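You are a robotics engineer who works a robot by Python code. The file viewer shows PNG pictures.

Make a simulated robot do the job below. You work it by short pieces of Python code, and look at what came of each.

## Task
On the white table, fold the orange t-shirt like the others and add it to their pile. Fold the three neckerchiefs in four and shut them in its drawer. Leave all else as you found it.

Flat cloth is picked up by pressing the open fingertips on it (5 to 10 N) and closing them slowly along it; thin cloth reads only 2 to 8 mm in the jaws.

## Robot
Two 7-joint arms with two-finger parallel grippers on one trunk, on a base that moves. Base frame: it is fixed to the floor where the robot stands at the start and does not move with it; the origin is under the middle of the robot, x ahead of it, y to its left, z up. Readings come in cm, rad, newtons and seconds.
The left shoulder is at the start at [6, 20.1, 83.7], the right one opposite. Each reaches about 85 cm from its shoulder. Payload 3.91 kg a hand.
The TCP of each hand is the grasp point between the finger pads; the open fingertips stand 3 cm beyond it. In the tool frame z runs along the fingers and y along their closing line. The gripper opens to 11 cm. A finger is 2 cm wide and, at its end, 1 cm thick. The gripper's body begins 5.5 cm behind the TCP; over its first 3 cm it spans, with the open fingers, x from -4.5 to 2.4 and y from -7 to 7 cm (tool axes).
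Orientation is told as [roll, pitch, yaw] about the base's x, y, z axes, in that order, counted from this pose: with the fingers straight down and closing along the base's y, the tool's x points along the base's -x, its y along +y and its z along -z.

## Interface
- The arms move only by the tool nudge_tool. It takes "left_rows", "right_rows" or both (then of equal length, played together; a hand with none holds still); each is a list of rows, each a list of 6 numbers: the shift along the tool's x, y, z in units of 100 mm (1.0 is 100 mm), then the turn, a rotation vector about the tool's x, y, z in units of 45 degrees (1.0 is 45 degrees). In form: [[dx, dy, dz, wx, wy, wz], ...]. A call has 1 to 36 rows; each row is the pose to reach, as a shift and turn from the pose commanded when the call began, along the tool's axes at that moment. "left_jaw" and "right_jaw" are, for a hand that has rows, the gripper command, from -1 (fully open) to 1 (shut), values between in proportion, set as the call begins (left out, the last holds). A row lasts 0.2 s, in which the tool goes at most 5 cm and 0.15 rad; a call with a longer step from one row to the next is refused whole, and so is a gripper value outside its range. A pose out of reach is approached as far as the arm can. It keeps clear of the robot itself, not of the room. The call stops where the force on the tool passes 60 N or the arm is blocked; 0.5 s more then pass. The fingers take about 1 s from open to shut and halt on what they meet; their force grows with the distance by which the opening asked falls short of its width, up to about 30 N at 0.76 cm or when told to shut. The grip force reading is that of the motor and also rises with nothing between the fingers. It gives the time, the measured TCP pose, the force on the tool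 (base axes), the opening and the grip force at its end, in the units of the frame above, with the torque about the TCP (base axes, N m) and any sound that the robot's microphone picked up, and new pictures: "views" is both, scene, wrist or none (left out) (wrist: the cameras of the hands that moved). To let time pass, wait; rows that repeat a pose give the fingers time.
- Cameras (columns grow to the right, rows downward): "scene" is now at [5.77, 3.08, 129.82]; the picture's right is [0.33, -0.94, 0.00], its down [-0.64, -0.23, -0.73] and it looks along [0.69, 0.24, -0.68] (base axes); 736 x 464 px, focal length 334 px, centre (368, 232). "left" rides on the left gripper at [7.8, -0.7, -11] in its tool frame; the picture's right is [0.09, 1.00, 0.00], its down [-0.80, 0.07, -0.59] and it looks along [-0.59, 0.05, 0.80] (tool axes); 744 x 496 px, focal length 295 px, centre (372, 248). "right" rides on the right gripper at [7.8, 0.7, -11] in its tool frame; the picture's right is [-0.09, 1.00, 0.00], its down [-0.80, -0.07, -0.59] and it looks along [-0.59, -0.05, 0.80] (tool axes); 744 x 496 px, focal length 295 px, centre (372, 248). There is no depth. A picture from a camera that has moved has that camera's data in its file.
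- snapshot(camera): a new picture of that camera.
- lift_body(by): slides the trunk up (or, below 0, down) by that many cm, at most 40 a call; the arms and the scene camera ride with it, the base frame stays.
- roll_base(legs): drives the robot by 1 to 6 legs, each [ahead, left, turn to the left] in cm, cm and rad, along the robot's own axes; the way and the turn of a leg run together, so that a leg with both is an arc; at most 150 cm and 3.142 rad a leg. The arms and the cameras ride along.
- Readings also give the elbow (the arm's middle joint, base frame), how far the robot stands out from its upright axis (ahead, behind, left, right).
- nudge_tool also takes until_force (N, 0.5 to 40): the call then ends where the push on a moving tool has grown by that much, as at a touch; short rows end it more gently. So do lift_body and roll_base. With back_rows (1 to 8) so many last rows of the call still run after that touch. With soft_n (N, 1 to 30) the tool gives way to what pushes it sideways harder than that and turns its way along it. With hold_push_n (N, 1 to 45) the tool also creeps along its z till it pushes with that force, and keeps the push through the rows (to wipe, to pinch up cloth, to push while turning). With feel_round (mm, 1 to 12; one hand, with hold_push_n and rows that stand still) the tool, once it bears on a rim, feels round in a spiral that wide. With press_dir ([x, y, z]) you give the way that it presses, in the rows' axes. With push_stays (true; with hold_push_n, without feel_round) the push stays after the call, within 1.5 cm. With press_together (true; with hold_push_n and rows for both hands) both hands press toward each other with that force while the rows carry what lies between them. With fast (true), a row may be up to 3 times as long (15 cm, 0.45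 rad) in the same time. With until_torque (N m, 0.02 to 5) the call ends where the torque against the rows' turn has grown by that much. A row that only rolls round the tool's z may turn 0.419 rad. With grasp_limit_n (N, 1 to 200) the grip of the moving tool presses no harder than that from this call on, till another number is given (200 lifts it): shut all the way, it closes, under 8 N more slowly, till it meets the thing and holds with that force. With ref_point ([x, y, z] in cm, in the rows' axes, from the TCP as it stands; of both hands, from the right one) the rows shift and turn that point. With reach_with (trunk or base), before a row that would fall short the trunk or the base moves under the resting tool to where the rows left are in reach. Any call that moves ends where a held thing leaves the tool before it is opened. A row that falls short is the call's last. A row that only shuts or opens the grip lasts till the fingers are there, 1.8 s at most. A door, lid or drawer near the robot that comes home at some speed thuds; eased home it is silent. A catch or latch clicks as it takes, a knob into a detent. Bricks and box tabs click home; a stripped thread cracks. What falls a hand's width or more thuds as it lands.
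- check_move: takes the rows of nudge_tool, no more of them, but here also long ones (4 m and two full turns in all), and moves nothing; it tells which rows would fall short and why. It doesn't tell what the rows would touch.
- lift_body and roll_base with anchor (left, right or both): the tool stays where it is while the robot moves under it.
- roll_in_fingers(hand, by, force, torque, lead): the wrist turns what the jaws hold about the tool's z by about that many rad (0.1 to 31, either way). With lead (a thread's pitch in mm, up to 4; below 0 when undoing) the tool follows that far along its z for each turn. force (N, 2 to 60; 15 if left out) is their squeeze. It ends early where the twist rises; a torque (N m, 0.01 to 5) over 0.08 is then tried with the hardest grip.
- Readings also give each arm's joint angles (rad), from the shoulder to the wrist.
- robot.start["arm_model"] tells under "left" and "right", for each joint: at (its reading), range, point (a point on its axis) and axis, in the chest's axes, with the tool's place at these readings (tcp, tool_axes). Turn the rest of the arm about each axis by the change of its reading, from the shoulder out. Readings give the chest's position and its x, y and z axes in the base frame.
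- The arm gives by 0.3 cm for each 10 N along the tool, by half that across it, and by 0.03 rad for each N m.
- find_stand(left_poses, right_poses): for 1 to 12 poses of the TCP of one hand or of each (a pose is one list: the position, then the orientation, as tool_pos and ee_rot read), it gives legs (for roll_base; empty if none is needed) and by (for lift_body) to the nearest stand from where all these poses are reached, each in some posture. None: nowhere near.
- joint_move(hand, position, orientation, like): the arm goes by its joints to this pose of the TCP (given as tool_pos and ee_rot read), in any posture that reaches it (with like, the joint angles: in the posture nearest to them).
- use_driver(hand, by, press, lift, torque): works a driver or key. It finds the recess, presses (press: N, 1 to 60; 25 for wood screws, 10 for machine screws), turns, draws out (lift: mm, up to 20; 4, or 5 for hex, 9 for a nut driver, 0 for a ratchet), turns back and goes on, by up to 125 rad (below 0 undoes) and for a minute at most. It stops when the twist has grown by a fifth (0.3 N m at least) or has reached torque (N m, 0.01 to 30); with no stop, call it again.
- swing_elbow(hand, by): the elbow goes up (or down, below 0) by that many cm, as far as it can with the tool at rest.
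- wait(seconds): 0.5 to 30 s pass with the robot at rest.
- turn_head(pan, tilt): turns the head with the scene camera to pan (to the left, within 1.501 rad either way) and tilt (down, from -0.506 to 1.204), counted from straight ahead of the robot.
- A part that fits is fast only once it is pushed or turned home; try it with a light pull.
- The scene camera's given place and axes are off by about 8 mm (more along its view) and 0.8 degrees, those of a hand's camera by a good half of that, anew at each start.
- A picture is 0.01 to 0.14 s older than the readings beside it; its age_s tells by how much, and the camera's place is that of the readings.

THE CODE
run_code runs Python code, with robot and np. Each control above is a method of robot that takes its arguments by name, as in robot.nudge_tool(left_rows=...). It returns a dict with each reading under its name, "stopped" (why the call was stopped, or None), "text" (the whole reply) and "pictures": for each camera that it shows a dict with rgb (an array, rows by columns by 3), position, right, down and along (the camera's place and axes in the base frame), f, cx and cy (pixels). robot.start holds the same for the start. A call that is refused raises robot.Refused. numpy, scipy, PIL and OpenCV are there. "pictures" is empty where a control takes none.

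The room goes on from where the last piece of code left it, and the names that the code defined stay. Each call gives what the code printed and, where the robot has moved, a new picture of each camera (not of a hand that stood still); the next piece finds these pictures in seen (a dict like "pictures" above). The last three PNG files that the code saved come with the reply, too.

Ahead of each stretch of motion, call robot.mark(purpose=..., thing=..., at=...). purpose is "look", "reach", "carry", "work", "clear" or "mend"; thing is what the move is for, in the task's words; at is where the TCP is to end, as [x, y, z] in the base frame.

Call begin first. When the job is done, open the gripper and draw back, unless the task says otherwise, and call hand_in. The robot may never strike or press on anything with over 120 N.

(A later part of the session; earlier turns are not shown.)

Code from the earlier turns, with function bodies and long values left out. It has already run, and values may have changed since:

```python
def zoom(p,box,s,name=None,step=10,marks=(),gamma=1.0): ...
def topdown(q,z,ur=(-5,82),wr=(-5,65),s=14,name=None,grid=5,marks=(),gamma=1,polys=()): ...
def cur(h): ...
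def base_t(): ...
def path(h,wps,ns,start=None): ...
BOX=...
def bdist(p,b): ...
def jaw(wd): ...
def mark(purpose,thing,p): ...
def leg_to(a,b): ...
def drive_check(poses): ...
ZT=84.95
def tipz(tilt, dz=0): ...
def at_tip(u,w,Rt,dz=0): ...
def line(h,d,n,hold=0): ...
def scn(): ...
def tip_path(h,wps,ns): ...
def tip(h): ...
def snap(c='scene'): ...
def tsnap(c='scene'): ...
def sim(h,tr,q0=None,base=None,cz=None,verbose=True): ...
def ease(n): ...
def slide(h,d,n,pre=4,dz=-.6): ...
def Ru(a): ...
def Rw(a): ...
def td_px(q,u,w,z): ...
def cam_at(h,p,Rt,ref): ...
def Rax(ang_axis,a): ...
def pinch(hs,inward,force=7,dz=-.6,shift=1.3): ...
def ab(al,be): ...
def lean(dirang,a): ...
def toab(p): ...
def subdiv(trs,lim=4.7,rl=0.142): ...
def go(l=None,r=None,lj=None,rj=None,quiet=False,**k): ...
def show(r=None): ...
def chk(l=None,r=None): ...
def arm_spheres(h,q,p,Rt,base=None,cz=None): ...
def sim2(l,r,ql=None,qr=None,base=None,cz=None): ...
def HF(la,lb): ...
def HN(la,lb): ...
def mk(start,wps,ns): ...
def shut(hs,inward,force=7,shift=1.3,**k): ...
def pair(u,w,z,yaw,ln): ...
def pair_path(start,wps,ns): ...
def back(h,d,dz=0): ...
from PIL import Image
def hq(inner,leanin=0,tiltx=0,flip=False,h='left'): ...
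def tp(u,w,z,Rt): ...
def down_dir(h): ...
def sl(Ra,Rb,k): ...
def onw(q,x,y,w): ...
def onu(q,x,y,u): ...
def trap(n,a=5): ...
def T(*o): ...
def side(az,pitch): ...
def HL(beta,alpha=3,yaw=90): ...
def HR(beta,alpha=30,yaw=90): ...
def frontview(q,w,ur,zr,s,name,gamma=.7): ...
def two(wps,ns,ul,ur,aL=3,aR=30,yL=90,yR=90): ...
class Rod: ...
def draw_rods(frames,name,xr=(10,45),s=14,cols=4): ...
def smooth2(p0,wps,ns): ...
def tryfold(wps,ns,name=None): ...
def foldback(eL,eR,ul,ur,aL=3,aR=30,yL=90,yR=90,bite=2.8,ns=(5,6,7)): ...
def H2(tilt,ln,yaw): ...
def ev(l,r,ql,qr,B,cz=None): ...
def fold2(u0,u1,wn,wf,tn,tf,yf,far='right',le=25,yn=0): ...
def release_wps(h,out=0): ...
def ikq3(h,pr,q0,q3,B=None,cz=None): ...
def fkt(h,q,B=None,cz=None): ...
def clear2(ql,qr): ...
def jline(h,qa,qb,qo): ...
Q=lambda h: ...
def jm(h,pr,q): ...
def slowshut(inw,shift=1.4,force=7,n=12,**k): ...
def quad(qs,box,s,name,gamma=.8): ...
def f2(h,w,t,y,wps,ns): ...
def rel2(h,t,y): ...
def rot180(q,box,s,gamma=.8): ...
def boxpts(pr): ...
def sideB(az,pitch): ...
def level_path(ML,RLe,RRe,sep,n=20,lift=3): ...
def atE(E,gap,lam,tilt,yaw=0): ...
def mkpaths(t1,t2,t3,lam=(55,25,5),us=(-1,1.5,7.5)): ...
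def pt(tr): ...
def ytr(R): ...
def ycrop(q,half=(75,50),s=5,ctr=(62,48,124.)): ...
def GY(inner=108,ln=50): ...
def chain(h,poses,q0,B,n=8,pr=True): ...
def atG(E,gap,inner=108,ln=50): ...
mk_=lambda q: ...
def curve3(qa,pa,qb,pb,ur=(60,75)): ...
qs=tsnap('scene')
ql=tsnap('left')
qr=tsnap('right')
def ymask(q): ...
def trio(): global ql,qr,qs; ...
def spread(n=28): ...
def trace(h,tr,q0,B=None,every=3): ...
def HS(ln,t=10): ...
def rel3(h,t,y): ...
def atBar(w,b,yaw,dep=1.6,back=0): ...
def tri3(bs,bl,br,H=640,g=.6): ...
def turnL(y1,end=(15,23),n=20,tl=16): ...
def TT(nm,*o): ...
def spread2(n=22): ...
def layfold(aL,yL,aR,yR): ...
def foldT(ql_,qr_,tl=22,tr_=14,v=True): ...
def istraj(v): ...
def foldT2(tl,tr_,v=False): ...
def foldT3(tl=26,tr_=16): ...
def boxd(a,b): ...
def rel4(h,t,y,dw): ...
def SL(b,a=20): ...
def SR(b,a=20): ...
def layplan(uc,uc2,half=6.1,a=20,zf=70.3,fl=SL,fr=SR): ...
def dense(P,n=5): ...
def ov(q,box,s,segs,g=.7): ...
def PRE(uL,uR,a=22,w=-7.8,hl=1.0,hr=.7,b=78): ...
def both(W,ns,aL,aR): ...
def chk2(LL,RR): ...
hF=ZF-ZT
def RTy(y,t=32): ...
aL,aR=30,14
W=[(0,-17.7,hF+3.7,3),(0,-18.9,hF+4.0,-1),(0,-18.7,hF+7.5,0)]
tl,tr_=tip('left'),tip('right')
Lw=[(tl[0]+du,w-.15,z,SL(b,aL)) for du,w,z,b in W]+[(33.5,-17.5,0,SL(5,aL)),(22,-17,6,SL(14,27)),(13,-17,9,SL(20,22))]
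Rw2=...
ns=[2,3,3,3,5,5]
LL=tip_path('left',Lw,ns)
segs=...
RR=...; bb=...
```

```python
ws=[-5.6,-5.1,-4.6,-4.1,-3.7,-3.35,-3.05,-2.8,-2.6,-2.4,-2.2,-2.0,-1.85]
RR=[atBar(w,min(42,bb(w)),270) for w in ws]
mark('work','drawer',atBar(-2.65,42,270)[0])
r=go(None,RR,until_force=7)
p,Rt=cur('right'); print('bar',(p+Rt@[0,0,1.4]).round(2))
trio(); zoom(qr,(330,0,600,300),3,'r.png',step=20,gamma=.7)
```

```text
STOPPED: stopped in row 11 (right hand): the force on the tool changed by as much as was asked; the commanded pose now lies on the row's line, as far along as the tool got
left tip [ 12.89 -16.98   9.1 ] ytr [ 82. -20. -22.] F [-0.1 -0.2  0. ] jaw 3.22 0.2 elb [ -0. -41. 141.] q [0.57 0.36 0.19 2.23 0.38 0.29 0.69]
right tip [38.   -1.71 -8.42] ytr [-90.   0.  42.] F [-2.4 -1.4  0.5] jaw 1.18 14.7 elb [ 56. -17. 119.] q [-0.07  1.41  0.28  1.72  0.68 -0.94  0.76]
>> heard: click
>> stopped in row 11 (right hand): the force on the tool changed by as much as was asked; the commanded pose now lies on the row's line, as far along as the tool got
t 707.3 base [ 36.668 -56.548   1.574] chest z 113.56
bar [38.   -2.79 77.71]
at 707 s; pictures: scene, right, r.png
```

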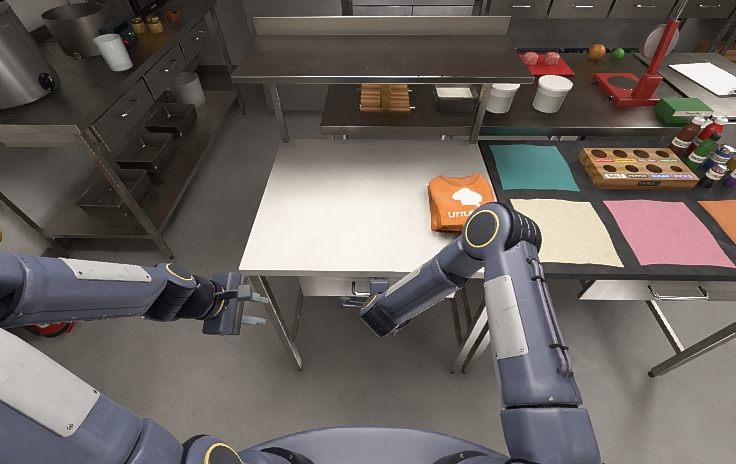

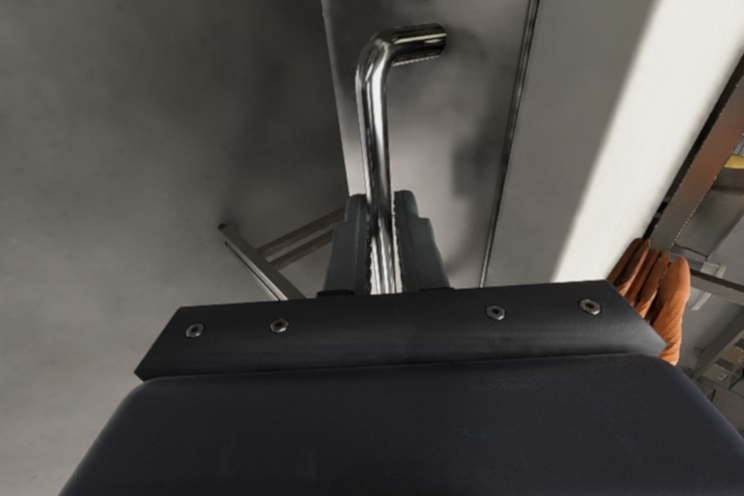

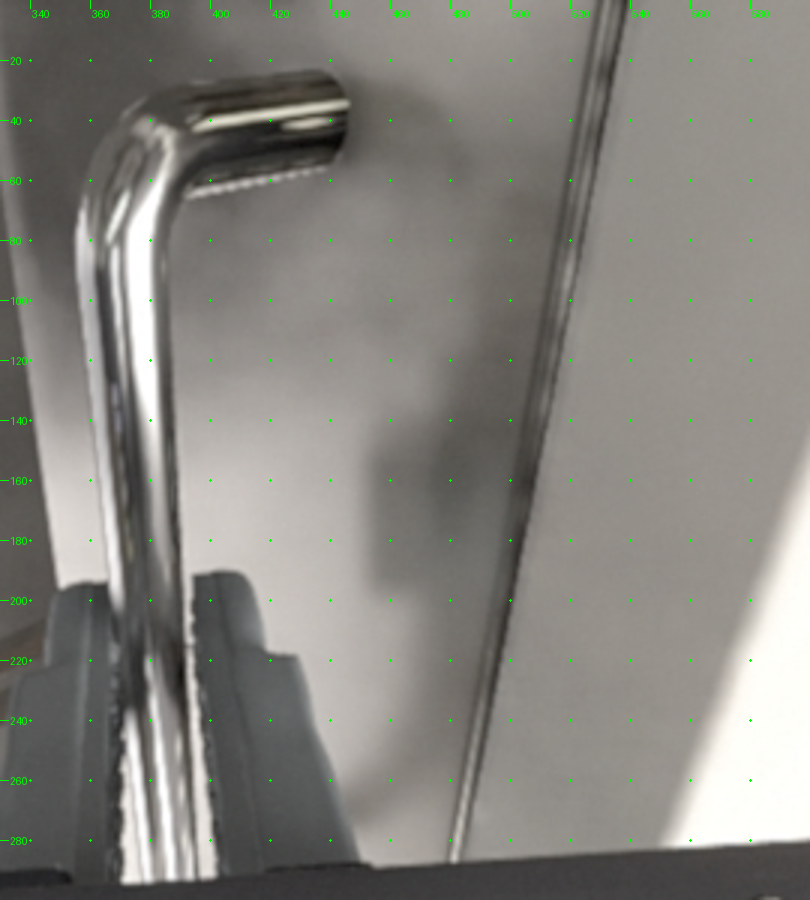

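```python
c=cur('right'); zb=c[1][:,2]
RR=[c]*2+[(c[0]-zb*d,c[1]) for d in(1,2.8,5,7.5)]
mark('clear','drawer',(58,-17,ZT+11))
r=go(None,RR,rj=jaw(2.7),quiet=True)
if not r.get('stopped'):
    RR=tip_path('right',[(43,-12,3,SR(35,6)),(60,-17,9,SR(20,20))],[4,7])
    LL=[cur('left')]*len(RR)
    for k in('panel','wallL','wallR','floor'): BOX.pop(k,None)
    if chk2(LL,RR): go(LL,RR,lj=-1,rj=-1)
trio(); zoom(qs,(220,120,560,340),4,'s.png',step=20,gamma=.9)
```

```text
{'err': 0.0, 'reach': 34, 'arms': (14.5, 'fi', 'cam', 0), 'j7': array([0.69, 0.81]), 'q2': array([0.37, 1.2 ]), 'dq': 0.23}
left ikerr 0.00 reach 29..29 dq 0.01 j6 0.29..0.29 {} q [0.56 0.37 0.18 2.22 0.38 0.29 0.69]
right ikerr 0.00 reach 25..34 dq 0.23 j6 -1.03..0.32 {} q [ 0.2   0.37 -0.2   2.24  0.72  0.32  0.41]
11 every row is in reach
left tip [ 12.95 -16.97   9.12] ytr [ 82. -21. -22.] F [ 0.1 -0.4  0. ] jaw 10.99 0.1 elb [ -1. -41. 141.] q [0.58 0.36 0.2  2.23 0.39 0.29 0.68]
right tip [ 60.05 -16.92   9.02] ytr [-83. -19.  21.] F [-0.3  0.3  0.7] jaw 10.99 0.1 elb [ 70. -39. 142.] q [ 0.24  0.36 -0.16  2.24  0.68  0.31  0.45]
t 712.0 base [ 36.664 -56.557   1.574] chest z 113.55
at 712 s; pictures: scene, right, left, s.png
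```

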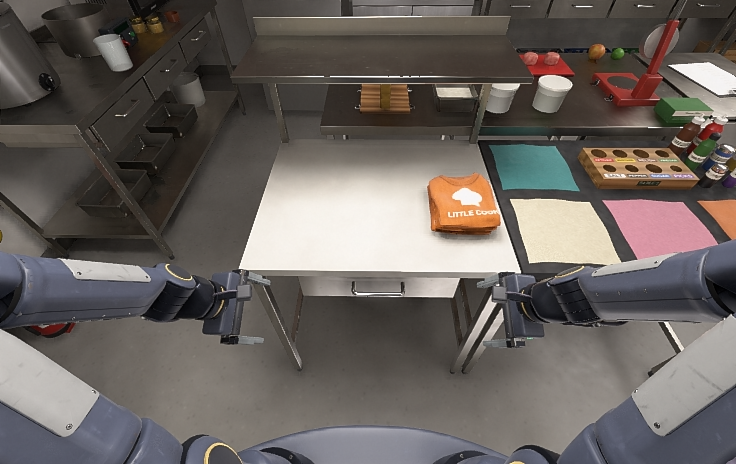

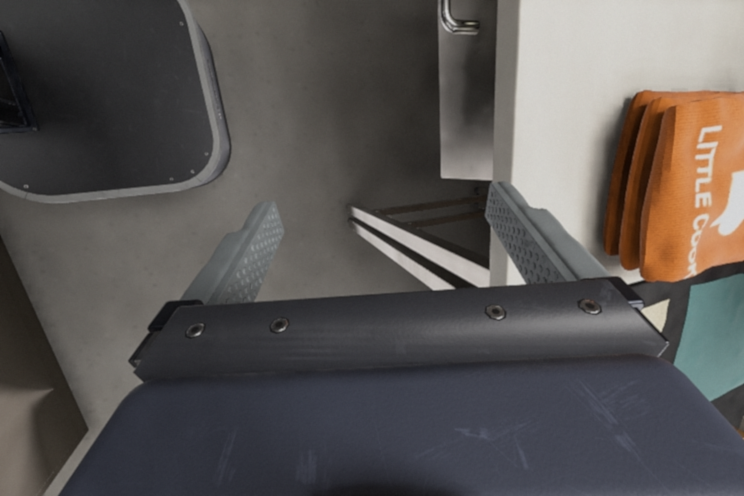

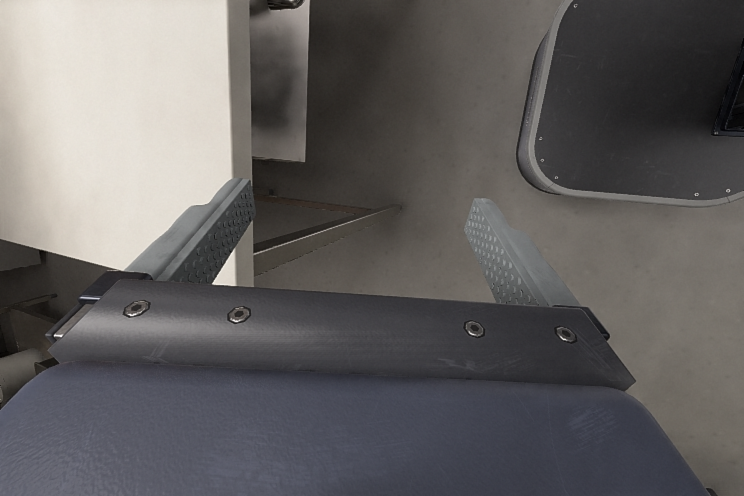

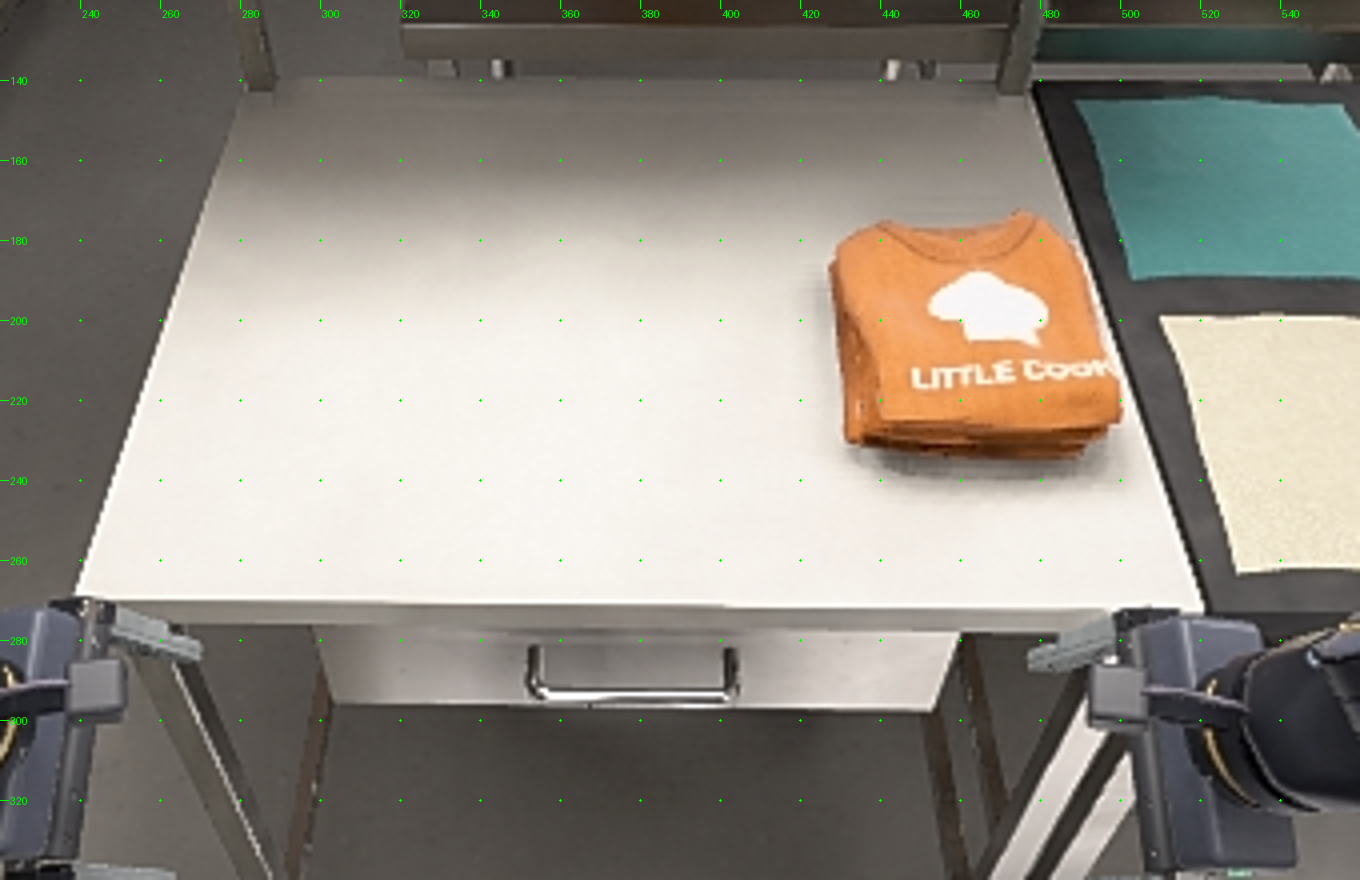

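```python
segs=[((31.1,-2.65,77.7),(44.6,-2.65,77.7)),((15,1.1,69.5),(61,1.1,69.5)),((15,1.1,69.5),(15,1.1,82)),((61,1.1,69.5),(61,1.1,82)),((0,0,ZT),(75.8,0,ZT))]
a=ov(qs,(280,255,480,315),6,segs,.9); b=ov(qr,(410,0,560,200),3,segs,.9); c=ov(ql,(220,0,370,200),3,segs,.9)
M=Image.new('RGB',(1200,960)); M.paste(a,(0,0)); M.paste(b,(0,360)); M.paste(c,(460,360)); M.save('z.png')
```

```text
at 712 s; pictures: z.png
```

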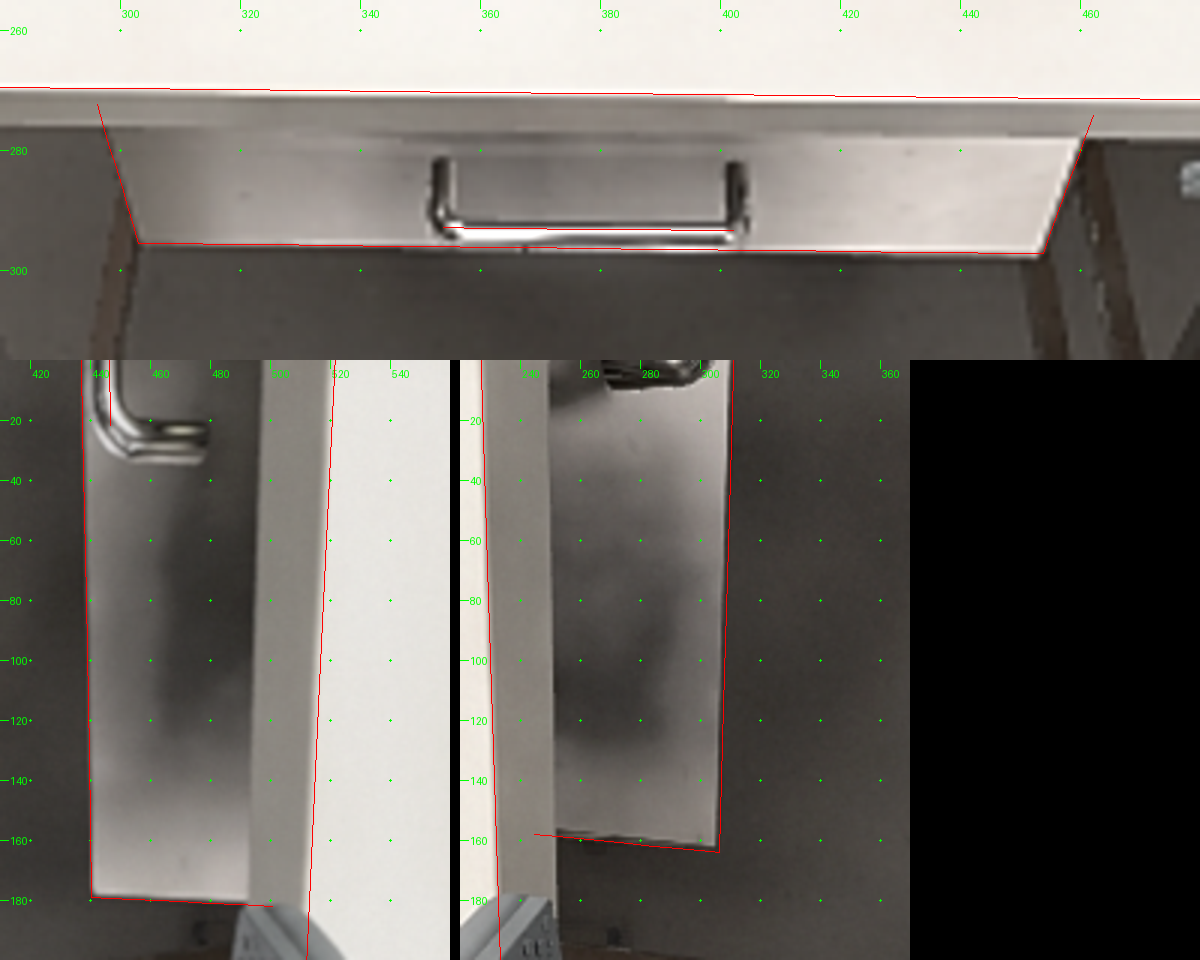

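Request:
hand_in()

```text
Handed in.
```

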